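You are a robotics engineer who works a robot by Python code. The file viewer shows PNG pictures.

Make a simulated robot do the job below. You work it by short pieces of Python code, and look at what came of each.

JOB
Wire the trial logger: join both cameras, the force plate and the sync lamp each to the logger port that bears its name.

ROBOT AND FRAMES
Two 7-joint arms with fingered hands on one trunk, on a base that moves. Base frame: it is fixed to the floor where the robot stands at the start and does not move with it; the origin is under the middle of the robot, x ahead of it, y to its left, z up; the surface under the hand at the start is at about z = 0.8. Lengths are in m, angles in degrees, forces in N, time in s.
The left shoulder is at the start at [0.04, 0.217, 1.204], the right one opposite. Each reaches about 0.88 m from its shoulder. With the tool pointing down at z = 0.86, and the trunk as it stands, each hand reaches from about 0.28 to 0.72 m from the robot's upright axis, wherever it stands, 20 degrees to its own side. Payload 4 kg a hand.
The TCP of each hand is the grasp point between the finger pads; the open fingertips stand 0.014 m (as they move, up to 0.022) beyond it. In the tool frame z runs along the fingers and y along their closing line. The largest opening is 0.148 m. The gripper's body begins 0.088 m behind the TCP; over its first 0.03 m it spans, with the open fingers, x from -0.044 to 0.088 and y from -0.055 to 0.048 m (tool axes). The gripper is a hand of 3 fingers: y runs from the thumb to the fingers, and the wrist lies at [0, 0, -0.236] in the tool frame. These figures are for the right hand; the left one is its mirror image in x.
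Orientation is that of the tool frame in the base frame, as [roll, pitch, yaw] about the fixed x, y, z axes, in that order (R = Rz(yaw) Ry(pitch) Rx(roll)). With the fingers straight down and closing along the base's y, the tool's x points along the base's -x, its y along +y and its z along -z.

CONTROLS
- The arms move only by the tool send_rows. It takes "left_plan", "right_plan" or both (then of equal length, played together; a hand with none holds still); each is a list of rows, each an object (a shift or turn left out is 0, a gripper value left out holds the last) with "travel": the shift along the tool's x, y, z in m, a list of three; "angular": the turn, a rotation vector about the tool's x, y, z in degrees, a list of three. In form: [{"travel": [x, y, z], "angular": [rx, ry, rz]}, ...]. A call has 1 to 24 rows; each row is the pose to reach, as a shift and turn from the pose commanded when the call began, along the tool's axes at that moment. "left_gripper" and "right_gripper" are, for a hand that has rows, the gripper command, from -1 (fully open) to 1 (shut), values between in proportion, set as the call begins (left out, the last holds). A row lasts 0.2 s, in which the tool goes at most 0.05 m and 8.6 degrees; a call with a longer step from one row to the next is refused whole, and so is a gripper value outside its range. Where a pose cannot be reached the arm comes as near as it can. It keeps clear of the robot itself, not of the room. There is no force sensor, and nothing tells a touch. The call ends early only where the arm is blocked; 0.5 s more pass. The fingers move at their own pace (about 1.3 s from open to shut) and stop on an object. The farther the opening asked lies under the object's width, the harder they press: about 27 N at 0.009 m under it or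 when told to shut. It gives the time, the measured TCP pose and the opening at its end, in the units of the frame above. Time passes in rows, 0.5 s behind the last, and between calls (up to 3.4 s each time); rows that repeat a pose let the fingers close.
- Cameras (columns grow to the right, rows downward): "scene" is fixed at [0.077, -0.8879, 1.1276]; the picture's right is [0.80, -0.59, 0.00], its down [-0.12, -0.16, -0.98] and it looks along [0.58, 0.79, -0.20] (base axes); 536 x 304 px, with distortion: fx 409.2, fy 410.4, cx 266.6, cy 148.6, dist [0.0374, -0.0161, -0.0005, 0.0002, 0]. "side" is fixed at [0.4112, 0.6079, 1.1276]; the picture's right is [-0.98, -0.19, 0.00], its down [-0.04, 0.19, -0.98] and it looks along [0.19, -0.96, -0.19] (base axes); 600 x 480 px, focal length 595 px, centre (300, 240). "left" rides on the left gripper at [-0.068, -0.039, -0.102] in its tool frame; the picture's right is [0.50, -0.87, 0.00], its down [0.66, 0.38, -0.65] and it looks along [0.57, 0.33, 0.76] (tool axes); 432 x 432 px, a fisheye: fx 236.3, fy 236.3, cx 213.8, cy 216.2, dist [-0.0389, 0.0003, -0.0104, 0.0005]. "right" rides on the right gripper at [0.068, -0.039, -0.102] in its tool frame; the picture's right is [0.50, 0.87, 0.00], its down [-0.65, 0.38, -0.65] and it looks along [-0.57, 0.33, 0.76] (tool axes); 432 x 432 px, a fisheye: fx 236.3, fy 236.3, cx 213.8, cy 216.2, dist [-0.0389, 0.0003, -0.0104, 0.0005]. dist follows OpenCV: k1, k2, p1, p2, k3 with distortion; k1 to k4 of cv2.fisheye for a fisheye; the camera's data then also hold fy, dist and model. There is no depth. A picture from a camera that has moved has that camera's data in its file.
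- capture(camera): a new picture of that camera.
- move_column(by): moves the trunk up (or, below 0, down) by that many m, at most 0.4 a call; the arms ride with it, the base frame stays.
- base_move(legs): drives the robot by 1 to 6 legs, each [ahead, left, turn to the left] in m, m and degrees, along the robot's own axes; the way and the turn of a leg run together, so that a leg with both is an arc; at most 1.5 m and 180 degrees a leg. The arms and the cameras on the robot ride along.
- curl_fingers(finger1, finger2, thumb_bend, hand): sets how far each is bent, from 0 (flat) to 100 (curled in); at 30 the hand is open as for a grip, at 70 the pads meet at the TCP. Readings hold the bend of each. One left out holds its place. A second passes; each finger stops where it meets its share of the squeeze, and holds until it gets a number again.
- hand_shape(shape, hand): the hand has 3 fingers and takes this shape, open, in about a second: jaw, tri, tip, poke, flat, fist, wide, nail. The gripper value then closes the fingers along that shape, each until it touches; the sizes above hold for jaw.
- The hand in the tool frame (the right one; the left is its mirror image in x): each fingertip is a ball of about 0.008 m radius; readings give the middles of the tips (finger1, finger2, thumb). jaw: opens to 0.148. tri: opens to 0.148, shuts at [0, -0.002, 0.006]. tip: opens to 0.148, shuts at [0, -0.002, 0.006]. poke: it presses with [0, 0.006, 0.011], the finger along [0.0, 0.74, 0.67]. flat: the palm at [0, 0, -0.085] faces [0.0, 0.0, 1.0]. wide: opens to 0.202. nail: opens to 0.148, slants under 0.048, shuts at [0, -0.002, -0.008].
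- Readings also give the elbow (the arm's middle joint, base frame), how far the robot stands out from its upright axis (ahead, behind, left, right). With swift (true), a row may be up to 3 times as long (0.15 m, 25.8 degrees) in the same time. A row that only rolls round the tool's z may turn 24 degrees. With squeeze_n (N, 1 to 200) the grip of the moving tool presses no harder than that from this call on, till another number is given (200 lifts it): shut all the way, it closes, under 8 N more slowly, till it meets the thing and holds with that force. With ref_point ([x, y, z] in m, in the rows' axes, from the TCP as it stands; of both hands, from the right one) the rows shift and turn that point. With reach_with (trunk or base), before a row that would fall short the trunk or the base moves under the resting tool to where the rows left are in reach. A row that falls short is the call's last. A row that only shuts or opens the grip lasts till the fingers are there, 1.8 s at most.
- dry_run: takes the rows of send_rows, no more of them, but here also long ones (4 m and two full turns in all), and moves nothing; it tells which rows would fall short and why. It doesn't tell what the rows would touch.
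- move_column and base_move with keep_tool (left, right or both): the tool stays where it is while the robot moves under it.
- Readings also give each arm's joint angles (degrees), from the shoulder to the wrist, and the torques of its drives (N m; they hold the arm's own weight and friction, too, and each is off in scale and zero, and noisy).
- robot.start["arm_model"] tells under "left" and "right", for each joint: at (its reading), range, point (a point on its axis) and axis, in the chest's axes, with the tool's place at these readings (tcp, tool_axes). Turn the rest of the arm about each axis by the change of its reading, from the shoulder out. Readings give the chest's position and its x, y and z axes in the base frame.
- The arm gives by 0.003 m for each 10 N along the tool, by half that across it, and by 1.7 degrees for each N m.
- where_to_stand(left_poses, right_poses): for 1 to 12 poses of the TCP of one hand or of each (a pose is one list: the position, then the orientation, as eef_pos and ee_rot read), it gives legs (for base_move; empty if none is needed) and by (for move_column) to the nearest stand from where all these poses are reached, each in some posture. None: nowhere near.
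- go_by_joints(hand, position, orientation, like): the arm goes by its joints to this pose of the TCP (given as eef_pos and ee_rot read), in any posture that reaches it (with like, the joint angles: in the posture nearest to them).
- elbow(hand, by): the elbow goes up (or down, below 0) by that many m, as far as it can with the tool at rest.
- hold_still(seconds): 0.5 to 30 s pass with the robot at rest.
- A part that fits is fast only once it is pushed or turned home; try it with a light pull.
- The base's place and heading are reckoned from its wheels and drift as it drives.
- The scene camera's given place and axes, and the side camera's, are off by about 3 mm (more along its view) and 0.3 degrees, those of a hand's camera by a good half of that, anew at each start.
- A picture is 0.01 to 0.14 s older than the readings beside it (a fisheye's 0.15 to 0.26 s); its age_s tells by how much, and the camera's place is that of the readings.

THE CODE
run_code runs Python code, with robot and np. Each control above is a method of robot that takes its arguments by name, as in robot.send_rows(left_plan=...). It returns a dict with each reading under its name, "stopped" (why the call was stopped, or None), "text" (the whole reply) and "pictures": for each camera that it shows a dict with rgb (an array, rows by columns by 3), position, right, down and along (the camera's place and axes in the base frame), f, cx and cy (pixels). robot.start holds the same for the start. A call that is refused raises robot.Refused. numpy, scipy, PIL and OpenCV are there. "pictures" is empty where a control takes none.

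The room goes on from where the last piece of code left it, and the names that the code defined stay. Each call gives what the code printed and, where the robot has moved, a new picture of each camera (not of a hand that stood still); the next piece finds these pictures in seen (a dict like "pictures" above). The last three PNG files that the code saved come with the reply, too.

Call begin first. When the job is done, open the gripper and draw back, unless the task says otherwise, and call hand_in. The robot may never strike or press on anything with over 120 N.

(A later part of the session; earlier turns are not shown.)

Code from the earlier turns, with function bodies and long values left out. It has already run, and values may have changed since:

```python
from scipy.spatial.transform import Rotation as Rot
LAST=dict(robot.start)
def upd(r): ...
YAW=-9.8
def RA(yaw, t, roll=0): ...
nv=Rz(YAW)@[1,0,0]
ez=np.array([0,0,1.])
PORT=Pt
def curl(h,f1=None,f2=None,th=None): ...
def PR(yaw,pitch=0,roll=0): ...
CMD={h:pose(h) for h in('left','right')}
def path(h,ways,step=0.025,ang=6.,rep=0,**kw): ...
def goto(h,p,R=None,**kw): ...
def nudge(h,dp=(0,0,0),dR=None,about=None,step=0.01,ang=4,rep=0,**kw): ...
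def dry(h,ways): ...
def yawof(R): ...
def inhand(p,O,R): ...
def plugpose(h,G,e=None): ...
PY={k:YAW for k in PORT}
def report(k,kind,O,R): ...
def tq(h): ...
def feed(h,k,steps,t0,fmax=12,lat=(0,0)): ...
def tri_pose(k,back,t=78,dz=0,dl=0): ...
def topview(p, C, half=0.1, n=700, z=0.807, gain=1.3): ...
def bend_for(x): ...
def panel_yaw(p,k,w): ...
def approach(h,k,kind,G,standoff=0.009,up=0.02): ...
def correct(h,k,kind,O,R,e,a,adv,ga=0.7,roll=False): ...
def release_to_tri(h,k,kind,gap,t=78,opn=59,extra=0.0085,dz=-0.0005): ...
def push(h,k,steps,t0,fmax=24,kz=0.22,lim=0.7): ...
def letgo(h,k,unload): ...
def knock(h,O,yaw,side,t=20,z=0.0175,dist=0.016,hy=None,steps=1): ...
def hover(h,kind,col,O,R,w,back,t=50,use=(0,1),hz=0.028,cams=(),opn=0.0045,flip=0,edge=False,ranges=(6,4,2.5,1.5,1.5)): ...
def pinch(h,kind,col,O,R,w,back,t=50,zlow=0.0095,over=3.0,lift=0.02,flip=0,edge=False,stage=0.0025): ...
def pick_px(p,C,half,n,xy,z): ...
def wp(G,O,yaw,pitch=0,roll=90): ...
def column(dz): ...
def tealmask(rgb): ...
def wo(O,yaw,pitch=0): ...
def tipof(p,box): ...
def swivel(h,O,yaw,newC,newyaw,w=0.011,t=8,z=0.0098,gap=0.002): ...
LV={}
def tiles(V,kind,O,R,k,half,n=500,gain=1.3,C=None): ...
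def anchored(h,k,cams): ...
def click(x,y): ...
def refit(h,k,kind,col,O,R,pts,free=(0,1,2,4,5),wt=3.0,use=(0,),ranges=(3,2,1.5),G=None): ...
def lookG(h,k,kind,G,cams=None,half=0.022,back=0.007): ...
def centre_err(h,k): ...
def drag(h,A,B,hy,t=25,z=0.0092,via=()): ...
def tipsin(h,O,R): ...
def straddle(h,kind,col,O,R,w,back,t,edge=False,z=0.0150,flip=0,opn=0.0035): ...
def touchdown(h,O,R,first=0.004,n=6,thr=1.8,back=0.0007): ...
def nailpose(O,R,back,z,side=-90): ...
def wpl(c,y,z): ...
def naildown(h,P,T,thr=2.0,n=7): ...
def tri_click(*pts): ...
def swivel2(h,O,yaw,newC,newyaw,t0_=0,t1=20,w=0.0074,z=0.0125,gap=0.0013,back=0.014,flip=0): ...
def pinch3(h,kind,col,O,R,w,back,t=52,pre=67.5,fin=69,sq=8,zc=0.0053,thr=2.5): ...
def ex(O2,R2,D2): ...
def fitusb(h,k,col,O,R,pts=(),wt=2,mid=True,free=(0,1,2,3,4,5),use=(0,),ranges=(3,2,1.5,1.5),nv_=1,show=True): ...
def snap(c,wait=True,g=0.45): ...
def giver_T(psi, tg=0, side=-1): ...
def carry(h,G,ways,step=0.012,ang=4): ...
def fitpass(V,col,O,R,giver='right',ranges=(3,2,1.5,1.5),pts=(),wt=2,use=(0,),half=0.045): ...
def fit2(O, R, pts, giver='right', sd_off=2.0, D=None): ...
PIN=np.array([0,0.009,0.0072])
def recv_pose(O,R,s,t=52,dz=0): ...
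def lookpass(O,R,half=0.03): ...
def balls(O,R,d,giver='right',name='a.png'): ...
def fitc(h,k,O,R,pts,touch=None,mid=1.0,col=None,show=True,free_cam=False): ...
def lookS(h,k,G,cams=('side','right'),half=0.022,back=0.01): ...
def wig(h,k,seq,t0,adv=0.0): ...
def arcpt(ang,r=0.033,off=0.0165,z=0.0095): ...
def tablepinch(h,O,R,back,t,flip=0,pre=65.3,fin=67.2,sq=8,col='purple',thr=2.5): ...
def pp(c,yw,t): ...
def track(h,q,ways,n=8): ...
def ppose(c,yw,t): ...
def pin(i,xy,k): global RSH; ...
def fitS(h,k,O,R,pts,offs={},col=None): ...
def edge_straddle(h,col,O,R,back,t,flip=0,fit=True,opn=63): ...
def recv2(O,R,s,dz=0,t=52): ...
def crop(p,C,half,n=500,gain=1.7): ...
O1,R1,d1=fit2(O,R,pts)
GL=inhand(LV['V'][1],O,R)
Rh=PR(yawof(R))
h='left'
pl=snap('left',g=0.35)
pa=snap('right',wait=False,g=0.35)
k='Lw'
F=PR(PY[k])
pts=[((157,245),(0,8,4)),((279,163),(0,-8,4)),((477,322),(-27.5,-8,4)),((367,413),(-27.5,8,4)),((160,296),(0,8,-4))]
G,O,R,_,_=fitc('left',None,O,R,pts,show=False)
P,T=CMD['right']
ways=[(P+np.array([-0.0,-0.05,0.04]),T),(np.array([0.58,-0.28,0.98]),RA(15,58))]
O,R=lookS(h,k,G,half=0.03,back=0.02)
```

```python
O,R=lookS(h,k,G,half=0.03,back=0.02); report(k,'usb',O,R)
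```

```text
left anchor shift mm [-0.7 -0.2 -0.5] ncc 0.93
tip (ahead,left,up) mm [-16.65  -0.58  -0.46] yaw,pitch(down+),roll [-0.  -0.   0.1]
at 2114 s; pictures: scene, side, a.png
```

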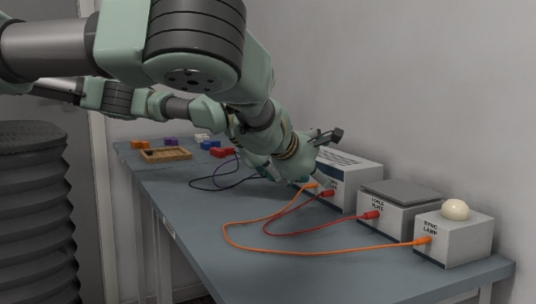

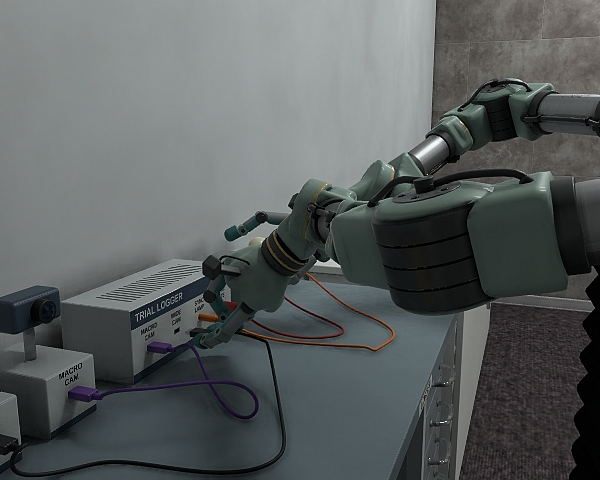

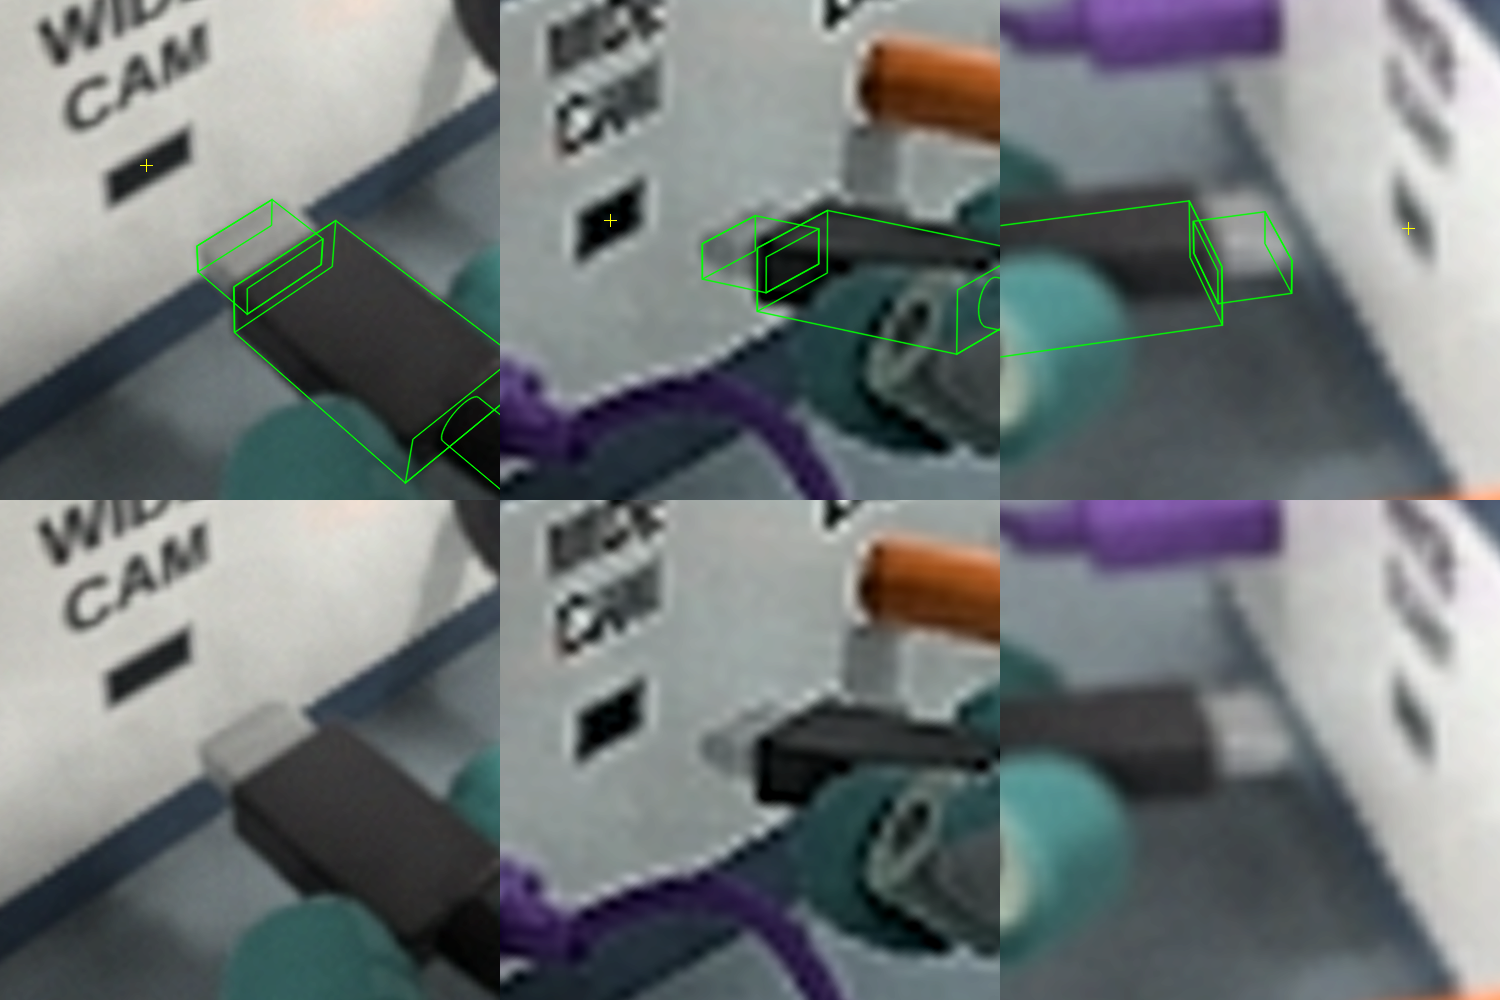

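```python
i,off=pin(2,(1415,219),k); RSH=off; print(off*1000)
pts=[((235,290),(0,8,4)),((332,223),(0,-8,4)),((236,333),(0,8,-4)),((412,435),(-27.5,8,4)),
((756,240),(0,8,4)),((757,302),(0,8,-4)),((828,203),(0,-8,4)),
((1195,180),(0,8,4)),((1220,238),(0,-8,4)),((1220,293),(0,-8,-4))]
G,O,R,e,a=fitS(h,k,O,R,pts,offs={2:off})
```

```text
[-0.9756 -0.0834 -0.9625]
res px [ 0.5 -0.9  1.   0.4 -0.3 -0.4 -0.1  0.1  0.1  0.2  0.3  0.3 -0.1 -0.2 -0.1  0.8  0.3 -0.   0.8  0.2] pinch in plug [-19.8  -0.4  -3.1] sd [0.2 0.3 0.3 1.9 1.1 0.7]
tip (ahead,left,up) mm [-17.56   0.41   0.58] yaw,pitch(down+),roll [-0.   2.4 -1.6]
at 2114 s; pictures: a.png
```

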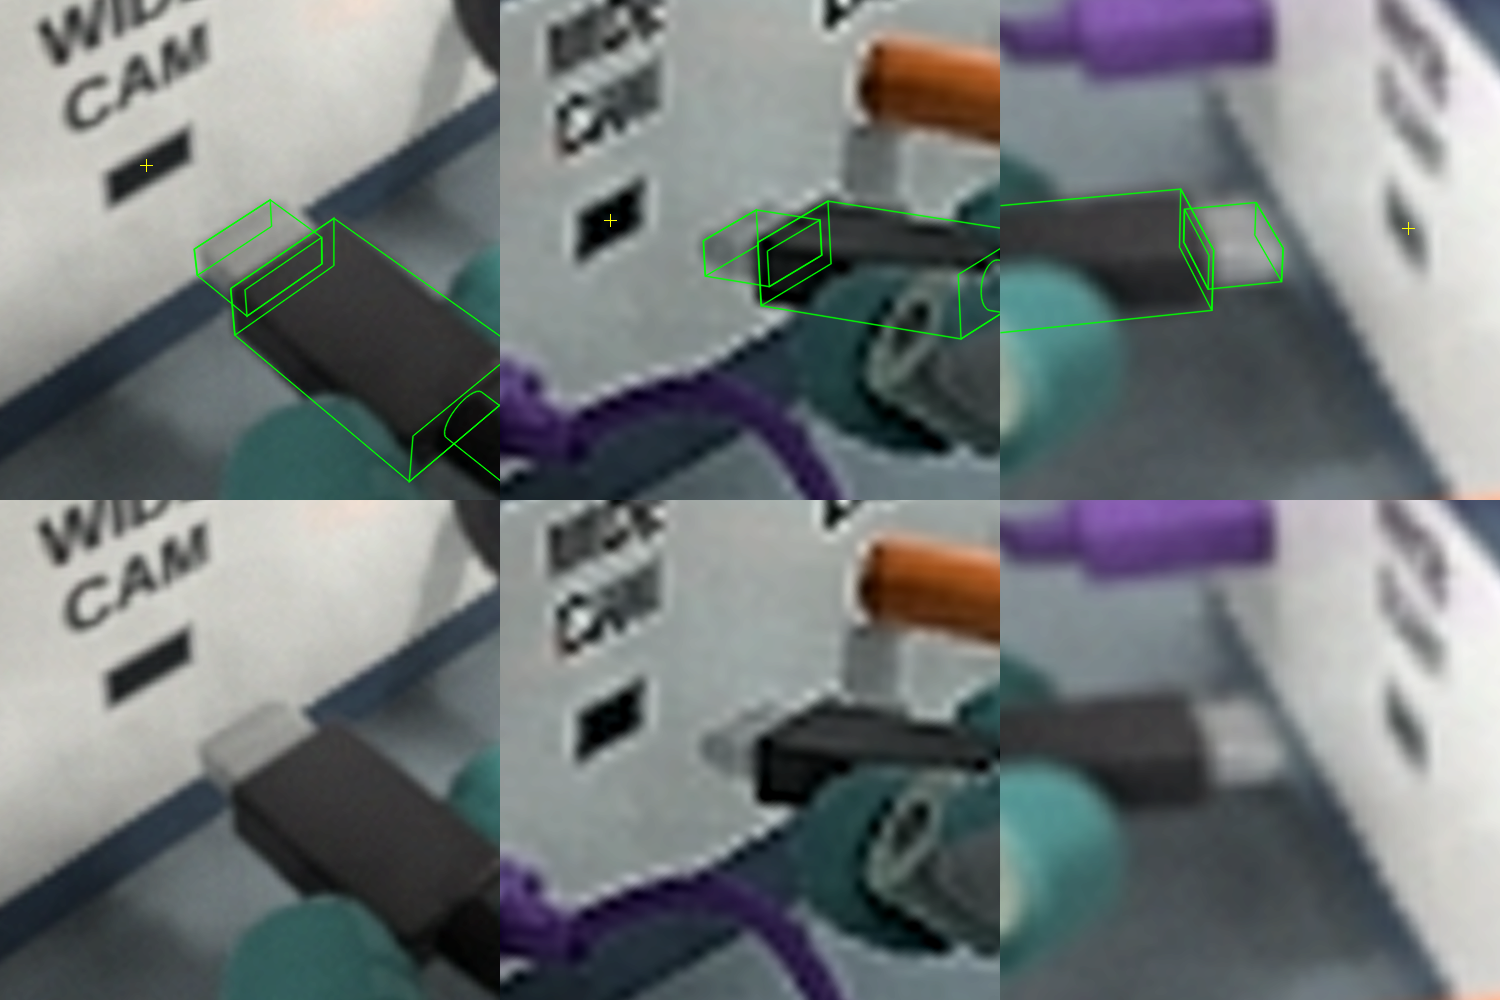

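```python
correct(h,k,'usb',O,R,e,a,0.012,ga=0.6,roll=True)
O,R=lookS(h,k,G,half=0.022,back=0.012); report(k,'usb',O,R); print(LAST[h+'_bend'])
```

```text
left cmd [ 0.7008 -0.1444  0.8491] read-cmd [-0.1 -0.7 -0.1] [-0.1  0.2 -0.1]
left anchor shift mm [-1.3 -0.  -1.1] ncc 0.94
tip (ahead,left,up) mm [-6.23  0.01 -0.65] yaw,pitch(down+),roll [-0.   1.  -0.7]
[63.0, 68.0, 100.0]
at 2116 s; pictures: scene, left, side, a.png
```

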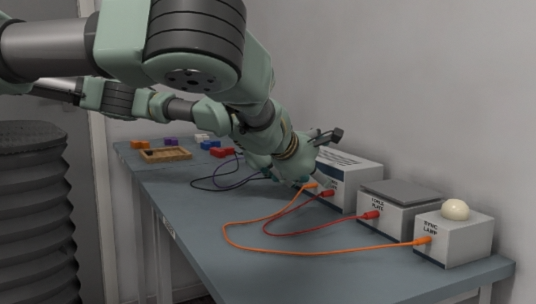

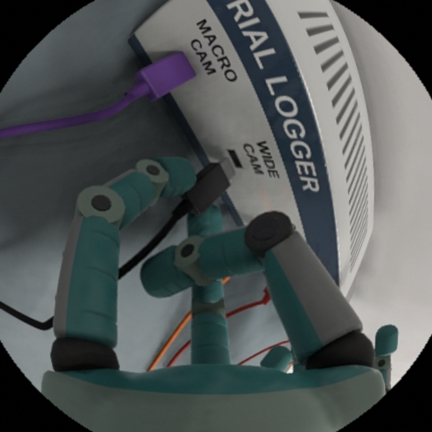

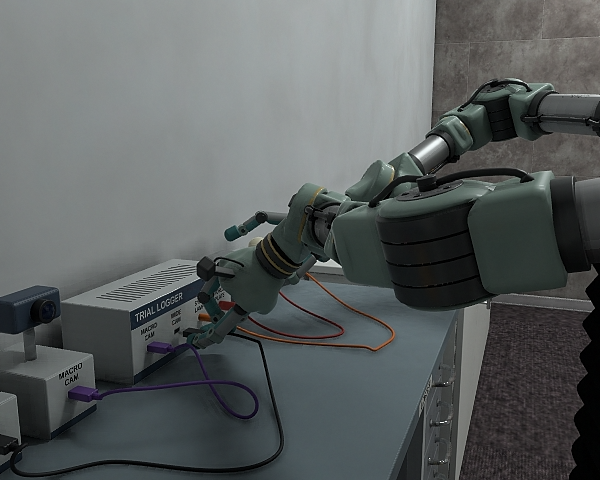

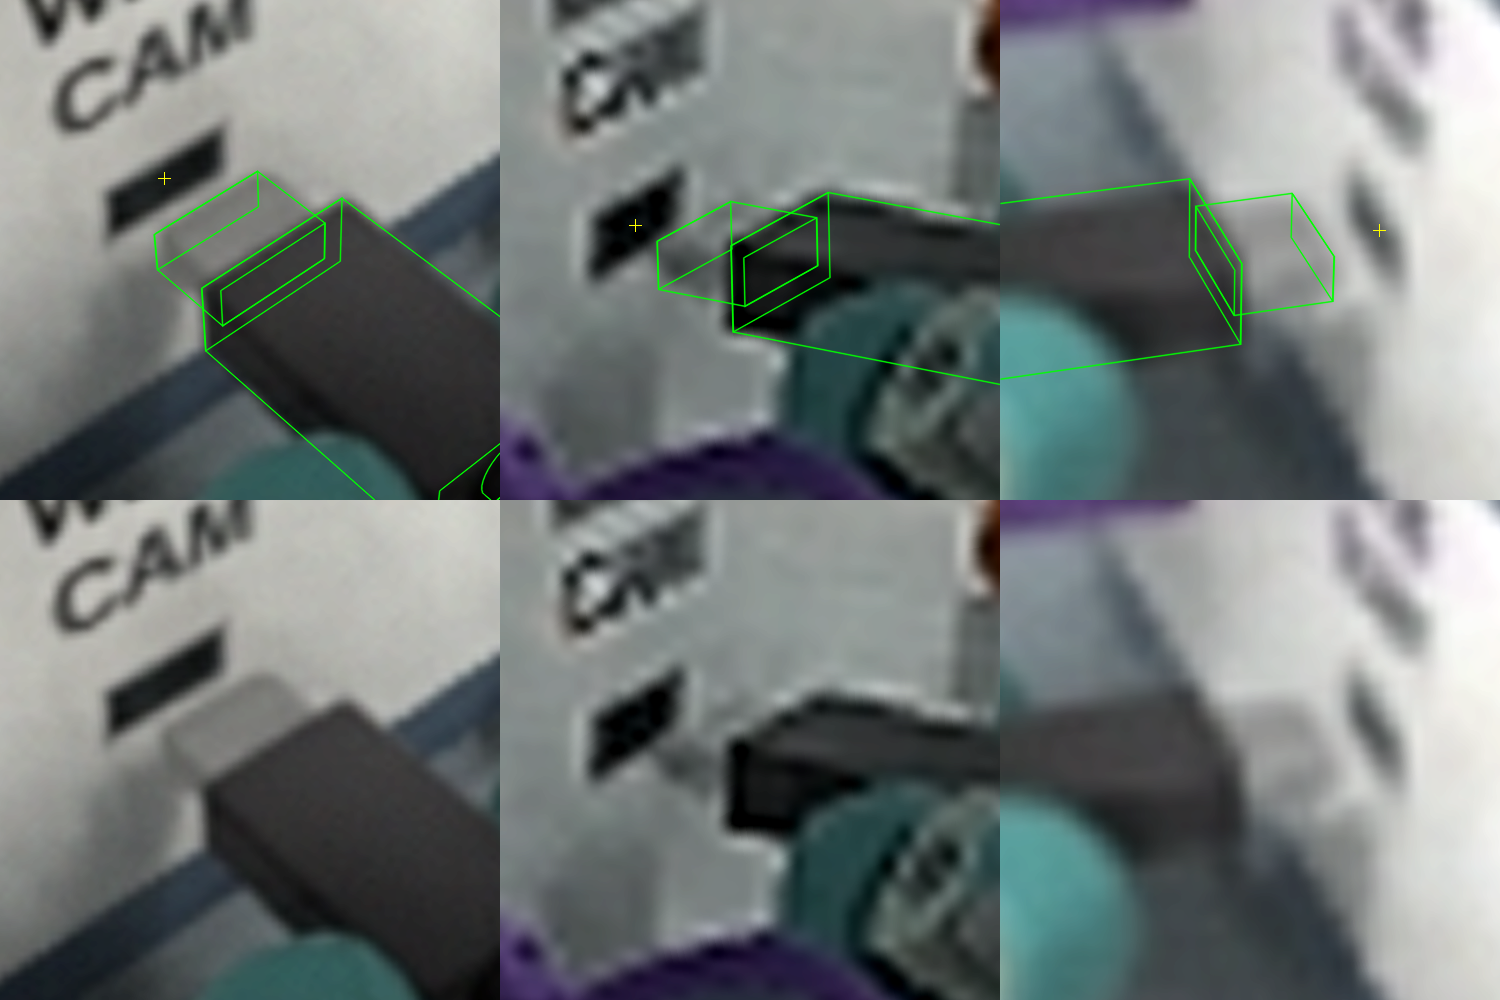

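```python
nudge(h,F@np.array([0.0047,0.0001,0.0008]),free=False,step=0.002)
O,R=lookS(h,k,G,half=0.016,back=0.006); report(k,'usb',O,R); print(LAST[h+'_bend'])
```

```text
left cmd [ 0.7055 -0.1451  0.8499] read-cmd [-0.8 -0.3  0.9] [-0.2  0.3 -0.1]
left anchor shift mm [-0.   0.3 -0.3] ncc 0.94
tip (ahead,left,up) mm [-0.54  0.72  1.31] yaw,pitch(down+),roll [-0.   1.  -0.7]
[63.0, 68.0, 100.0]
at 2117 s; pictures: scene, left, side, a.png
```

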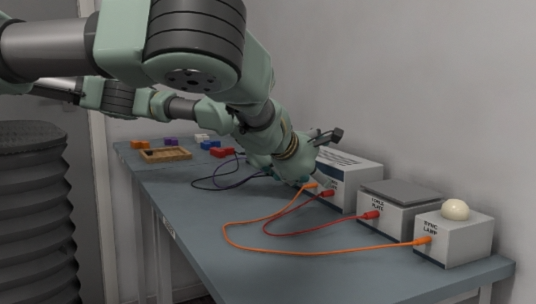

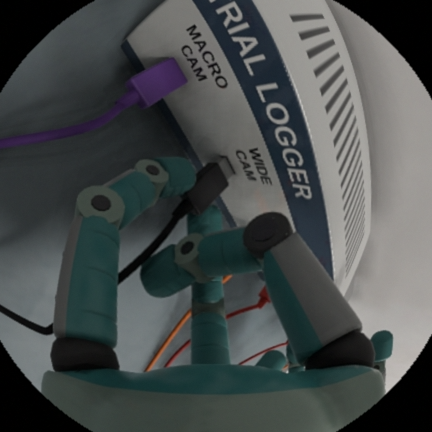

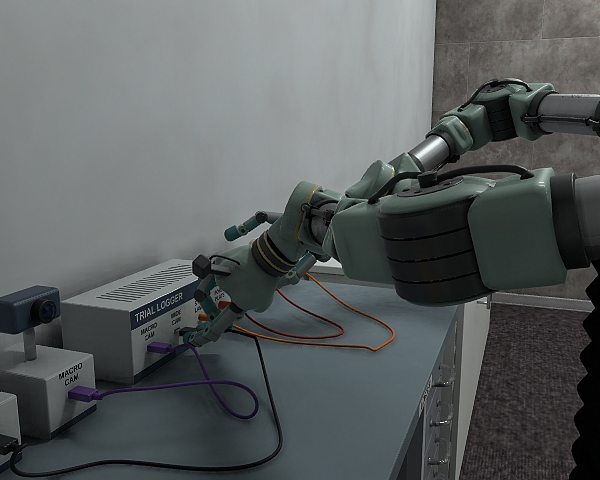

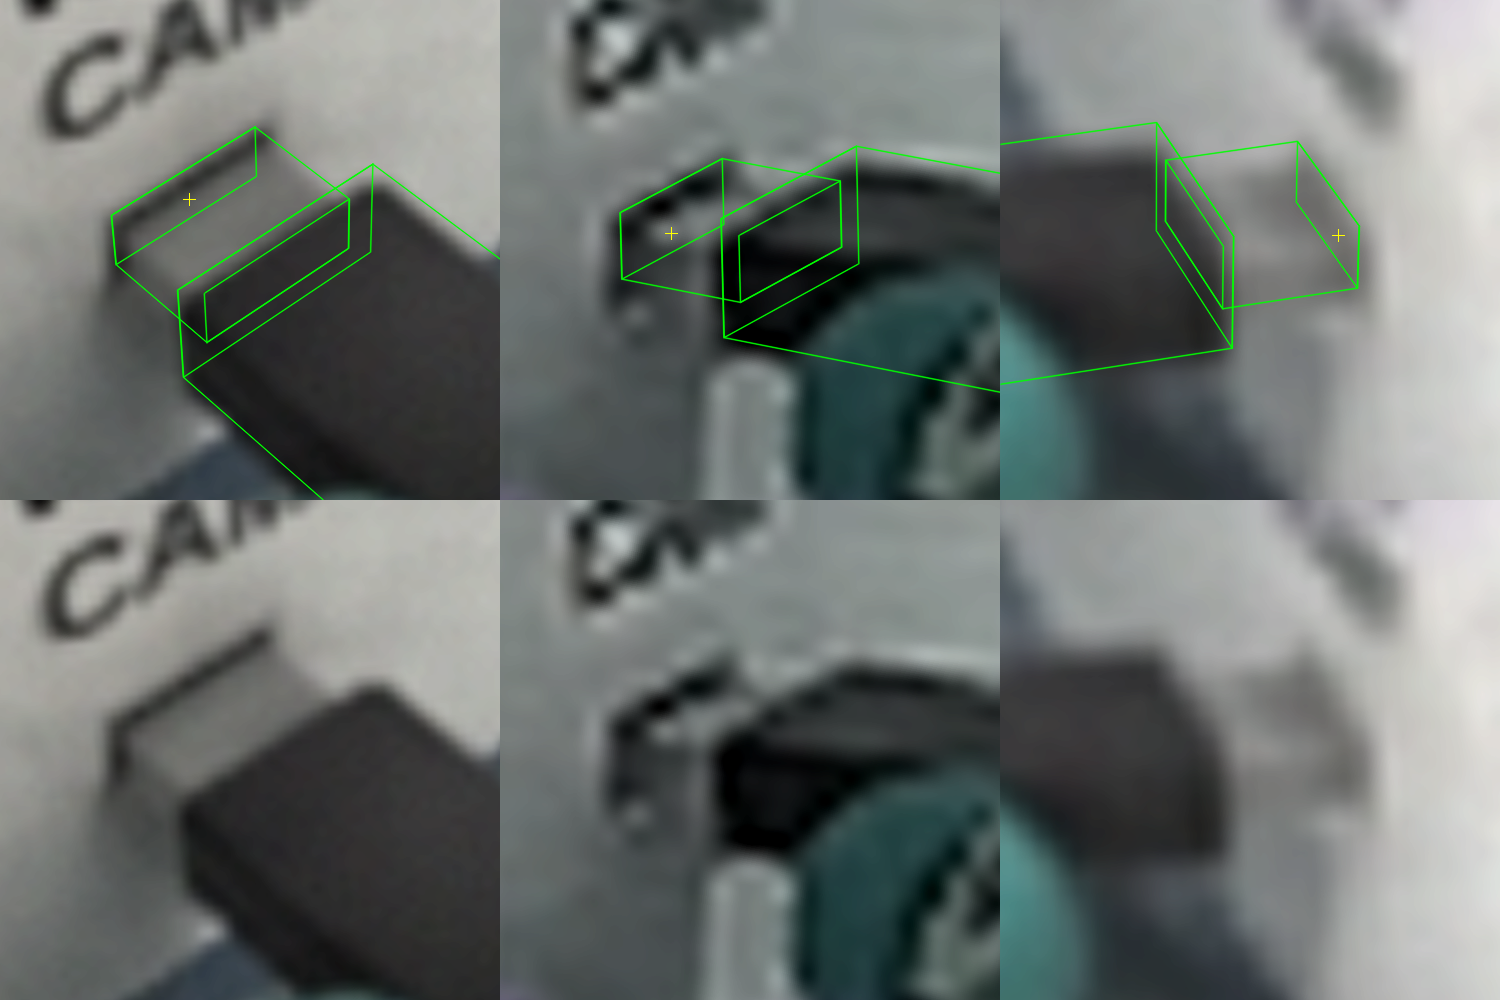

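```python
pts=[((180,308),(0,8,4)),((378,181),(0,-8,4)),((186,392),(0,8,-4)),
((718,243),(0,8,4)),((720,352),(0,8,-4)),((855,162),(0,-8,4)),
((1160,148),(0,8,4)),((1228,258),(0,-8,4)),((1228,360),(0,-8,-4)),((130,232),(9,6,2.2)),((272,145),(9,-6,2.2))]
G2,O2,R2,e,a=fitS(h,k,O,R,pts)
```

```text
res px [ 0.2 -0.2 -0.1  0.2  0.   0.4  0.1  0.   0.4  0.4  0.5  0.1  0.  -0.  -0.1  0.2  0.5  0.4  0.2 -0.9  0.2 -0.4] pinch in plug [-19.6  -1.3  -2.5] sd [0.2 0.3 0.3 1.6 2.1 1.3]
tip (ahead,left,up) mm [-0.84 -0.1  -0.46] yaw,pitch(down+),roll [-3.   2.4 -2.8]
at 2117 s; pictures: a.png
```

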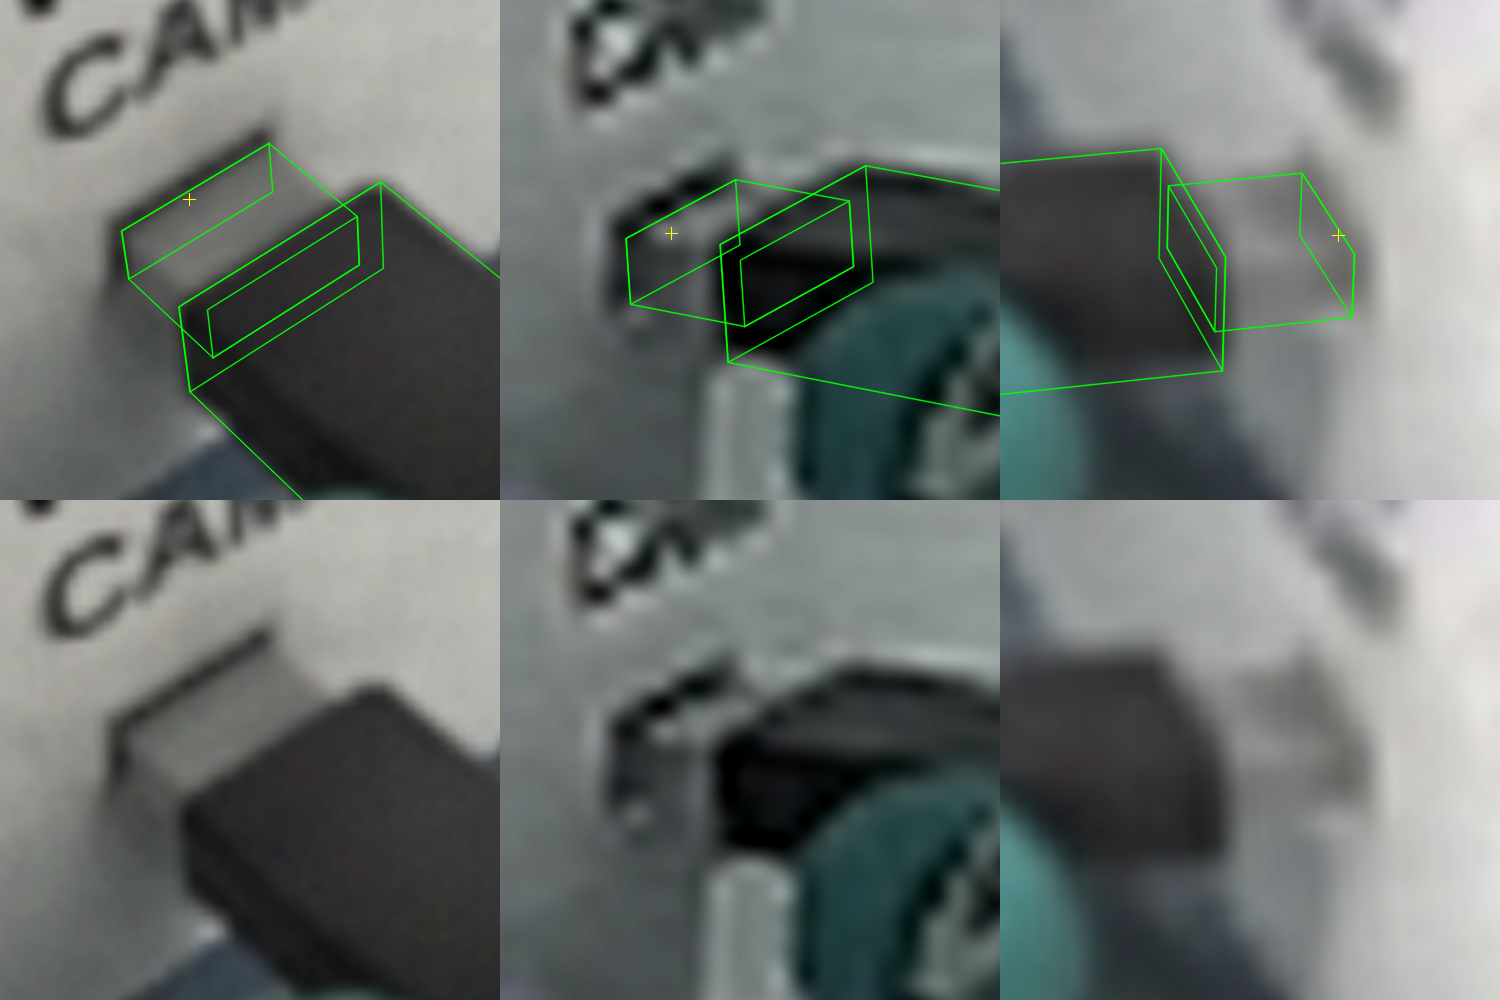

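```python
t0=tq(h)
feed(h,k,[0.6],t0,8,lat=(0,0.3))
feed(h,k,[1.0,1.2,1.2,1.2],t0,7)
O,R=lookS(h,k,G,half=0.02,back=0.008); report(k,'usb',O,R)
```

```text
fed 0.6 F [-0.1 -0.1 -0.1] read-cmd [-1.3 -0.5  0.7] [63.0, 68.0, 100.0]
fed 1.0 F [-1.7  0.5 -0.2] read-cmd [-0.3 -0.3  0.5] [63.0, 68.0, 100.0]
fed 2.2 F [-2.6  0.5 -0.1] read-cmd [-1.  -1.6 -0. ] [63.0, 68.0, 100.0]
fed 3.4 F [-3.2  0.6 -0.2] read-cmd [-1.3 -0.8  0.4] [63.0, 68.0, 100.0]
fed 4.6 F [-1.2  0.5 -0.1] read-cmd [-0.5 -1.3  1. ] [63.0, 67.0, 100.0]
left anchor shift mm [-0.2  0.3 -0.4] ncc 0.93
tip (ahead,left,up) mm [4.65 1.13 1.1 ] yaw,pitch(down+),roll [-0.   1.  -0.7]
at 2121 s; pictures: scene, left, side, a.png
```

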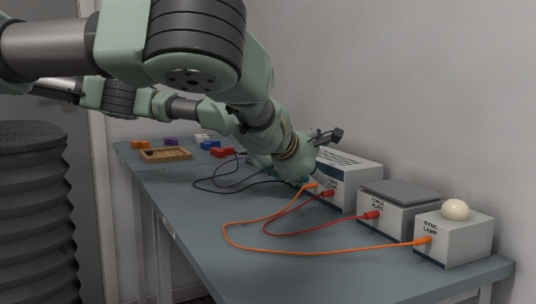

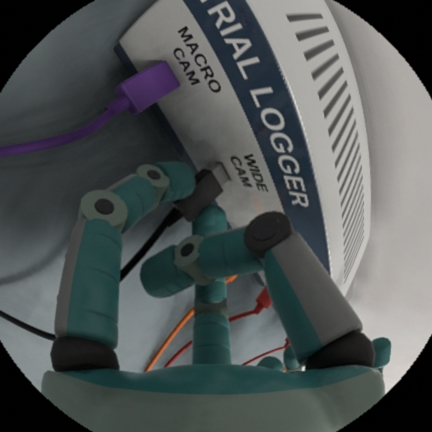

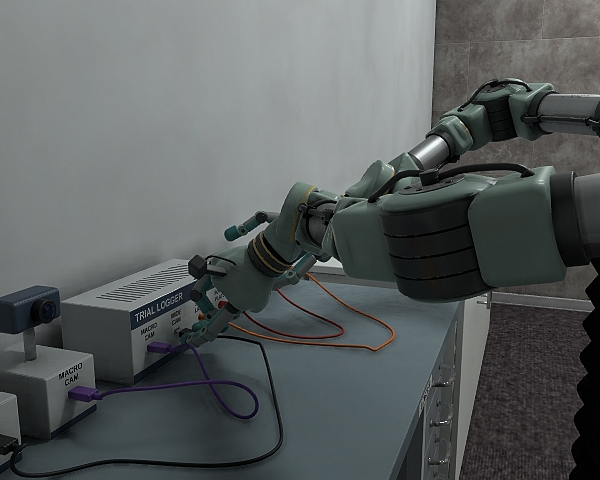

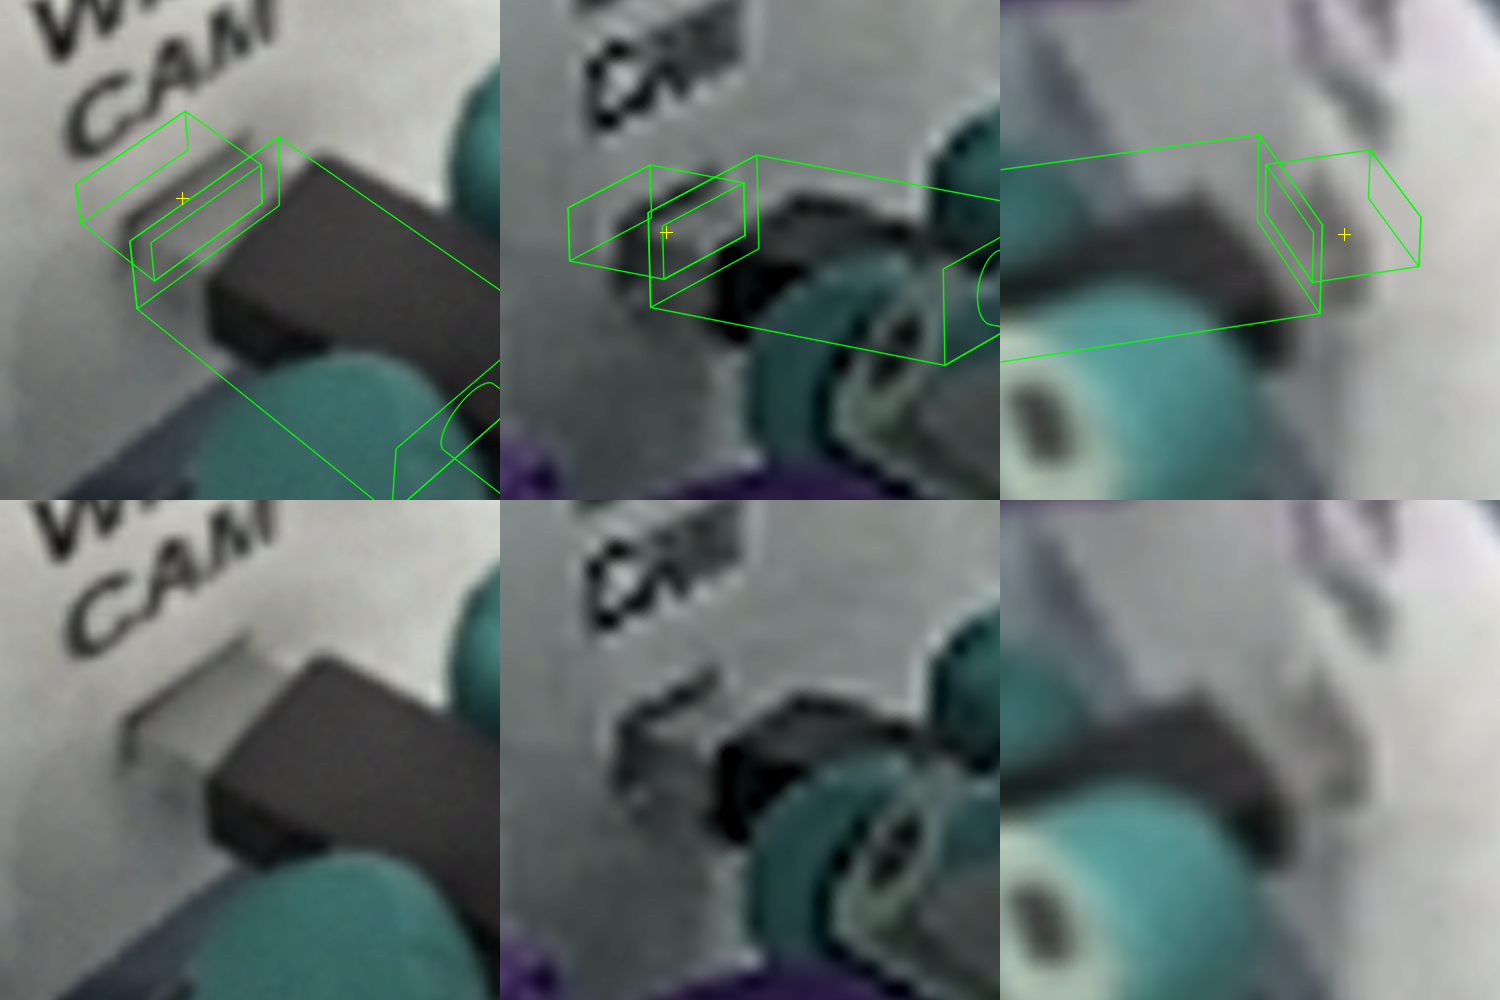

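```python
pts=[((207,283),(0,8,4)),((324,152),(0,-8,4)),((211,340),(0,8,-4)),
((718,250),(0,8,4)),((722,338),(0,8,-4)),((802,193),(0,-8,4)),
((1203,190),(0,8,4)),((1288,300),(0,-8,4)),((1288,368),(0,-8,-4))]
O0=PORT[k]-nv*0.009; R0=PR(YAW+14,0,0)
G2,O2,R2,e,a=fitS(h,k,O0,R0,pts)
tiles(LV['V'],'usb',O2,R2,k,0.035,n=500,C=PORT[k]-nv*0.022,gain=1.8)
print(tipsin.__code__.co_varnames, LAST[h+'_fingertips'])
Pt,Tt=LV['V'][0]['tcp']; print([np.round((Pt+Tt@np.array(t)-O2)@R2*1000,1) for t in LAST[h+'_fingertips']])
```

```text
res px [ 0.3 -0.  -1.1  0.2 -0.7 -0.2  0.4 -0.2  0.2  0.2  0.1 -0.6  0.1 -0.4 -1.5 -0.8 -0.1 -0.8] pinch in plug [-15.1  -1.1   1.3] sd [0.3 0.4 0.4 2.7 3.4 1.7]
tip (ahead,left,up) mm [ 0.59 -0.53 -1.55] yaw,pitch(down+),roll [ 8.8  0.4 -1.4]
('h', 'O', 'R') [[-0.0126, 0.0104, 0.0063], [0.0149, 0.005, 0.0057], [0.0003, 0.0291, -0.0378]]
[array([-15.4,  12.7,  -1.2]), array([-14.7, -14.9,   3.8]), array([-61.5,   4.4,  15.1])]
at 2121 s; pictures: a.png
```

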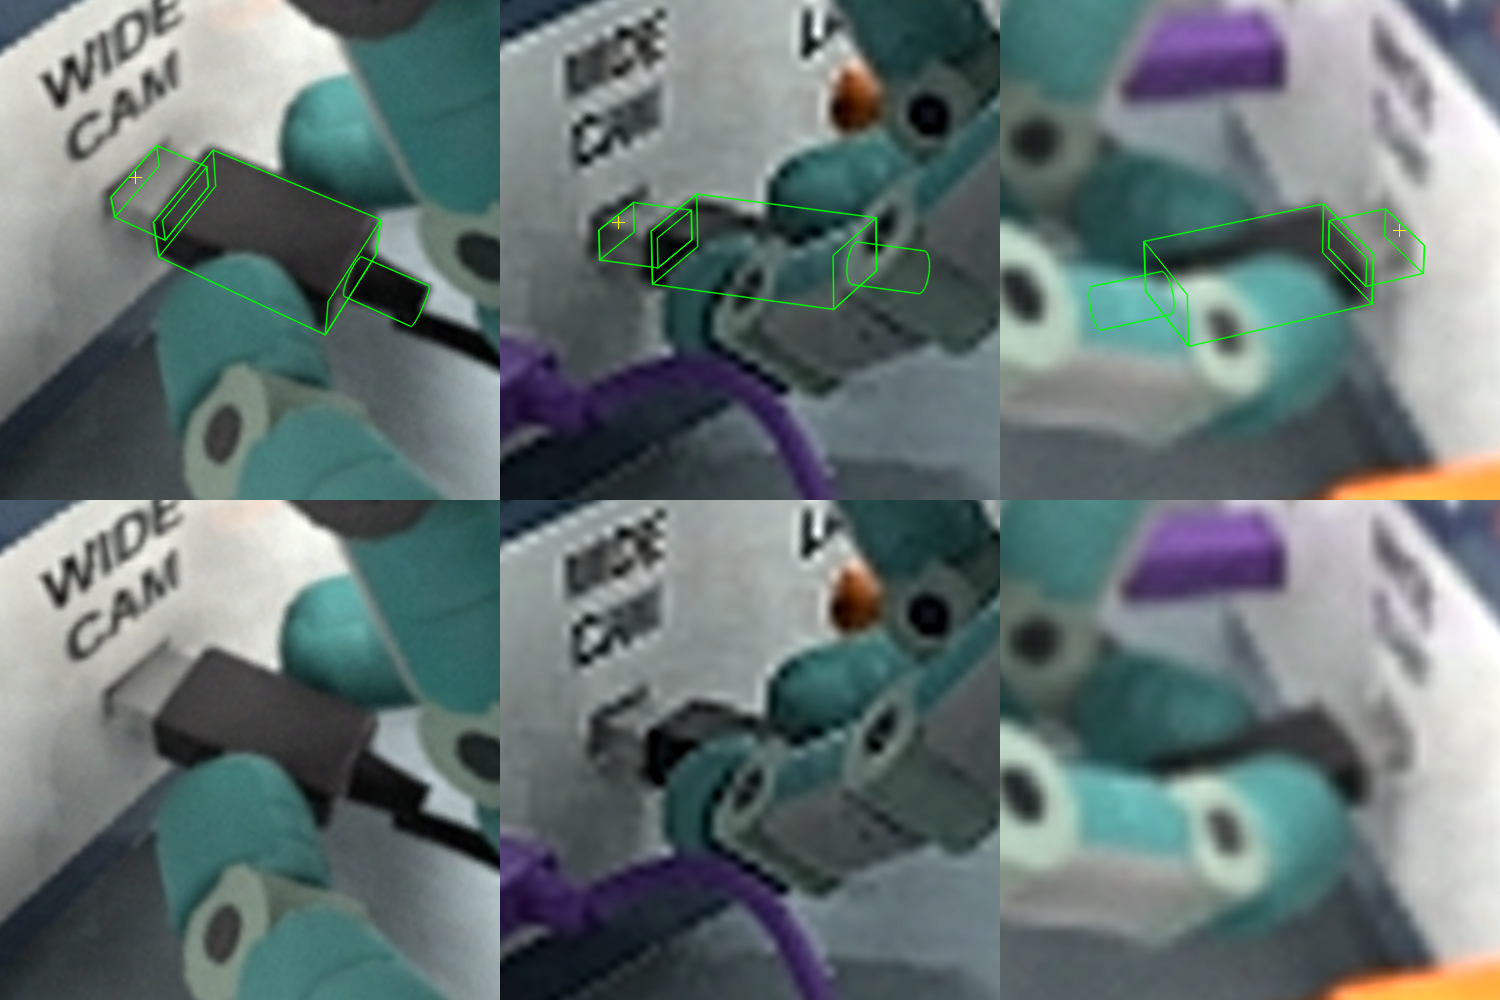

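```python
tiles(LV['V'],'usb',O2,R2,k,0.026,n=640,C=PORT[k]-nv*0.017,gain=2.0)
print(LAST['left_joint angles'],CMD[h]); print(PIN)
```

```text
[75.6, -11.4, -85.6, 51.2, 52.2, -72.4, -90.1] (array([ 0.7106, -0.146 ,  0.8502]), array([[-0.1094, -0.6785,  0.7264],
       [-0.9929,  0.0405, -0.1118],
       [ 0.0465, -0.7335, -0.6781]]))
[0.     0.009  0.0072]
at 2121 s; pictures: a.png
```

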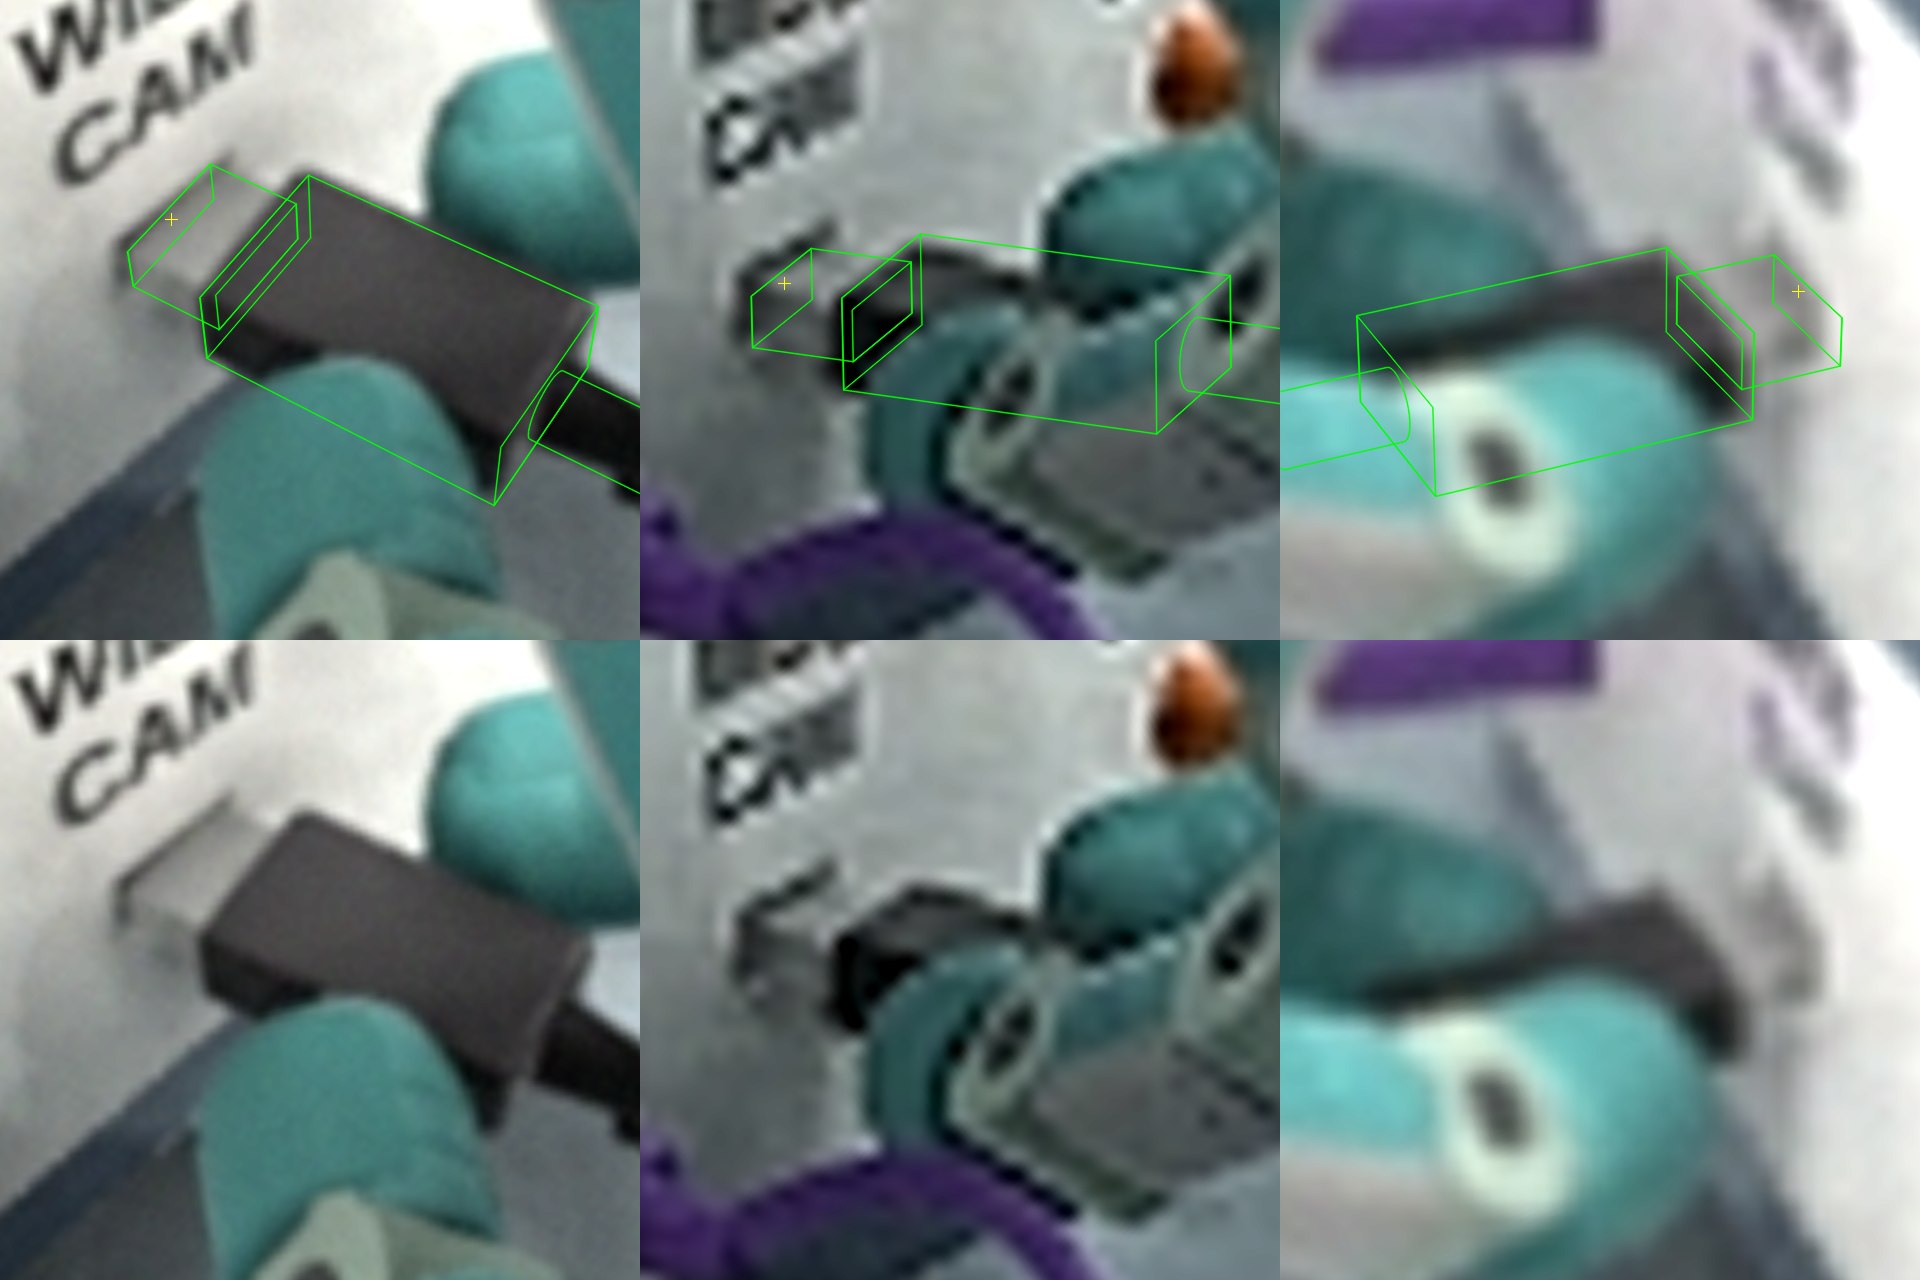

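```python
pts=[((199,299),(0,8,4)),((303,169),(0,-8,4)),((203,352),(0,8,-4)),((592,310),(-27.5,-8,4)),((503,438),(-27.5,8,4)),((494,492),(-27.5,8,-4)),((128,245),(9,6,2.2)),
((835,303),(0,8,4)),((842,392),(0,8,-4)),((918,245),(0,-8,4)),
((1662,246),(0,8,4)),((1745,355),(0,-8,4)),((1742,425),(0,-8,-4))]
G2,O2,R2,e,a=fitS(h,k,O2,R2,pts)
Pt,Tt=LV['V'][0]['tcp']; print([np.round((Pt+Tt@np.array(t)-O2)@R2*1000,1) for t in LAST[h+'_fingertips']])
```

```text
res px [ 1.   0.3 -1.   0.2 -0.5 -0.   0.6  0.6 -0.1 -0.  -1.1 -0.4 -0.4 -0.4  0.3 -0.5 -0.2 -0.2 -0.1 -0.3  0.2 -0.6 -0.8 -1.2  0.1 -1.1] pinch in plug [-15.5  -0.5   1.9] sd [0.3 0.3 0.3 1.9 1.4 0.9]
tip (ahead,left,up) mm [ 1.04 -0.55 -1.78] yaw,pitch(down+),roll [ 9.8 -0.3  1.6]
[array([-15.6,  13.2,  -1.3]), array([-15.4, -14.1,   5.1]), array([-61.6,   6.5,  15.9])]
at 2121 s; pictures: a.png
```

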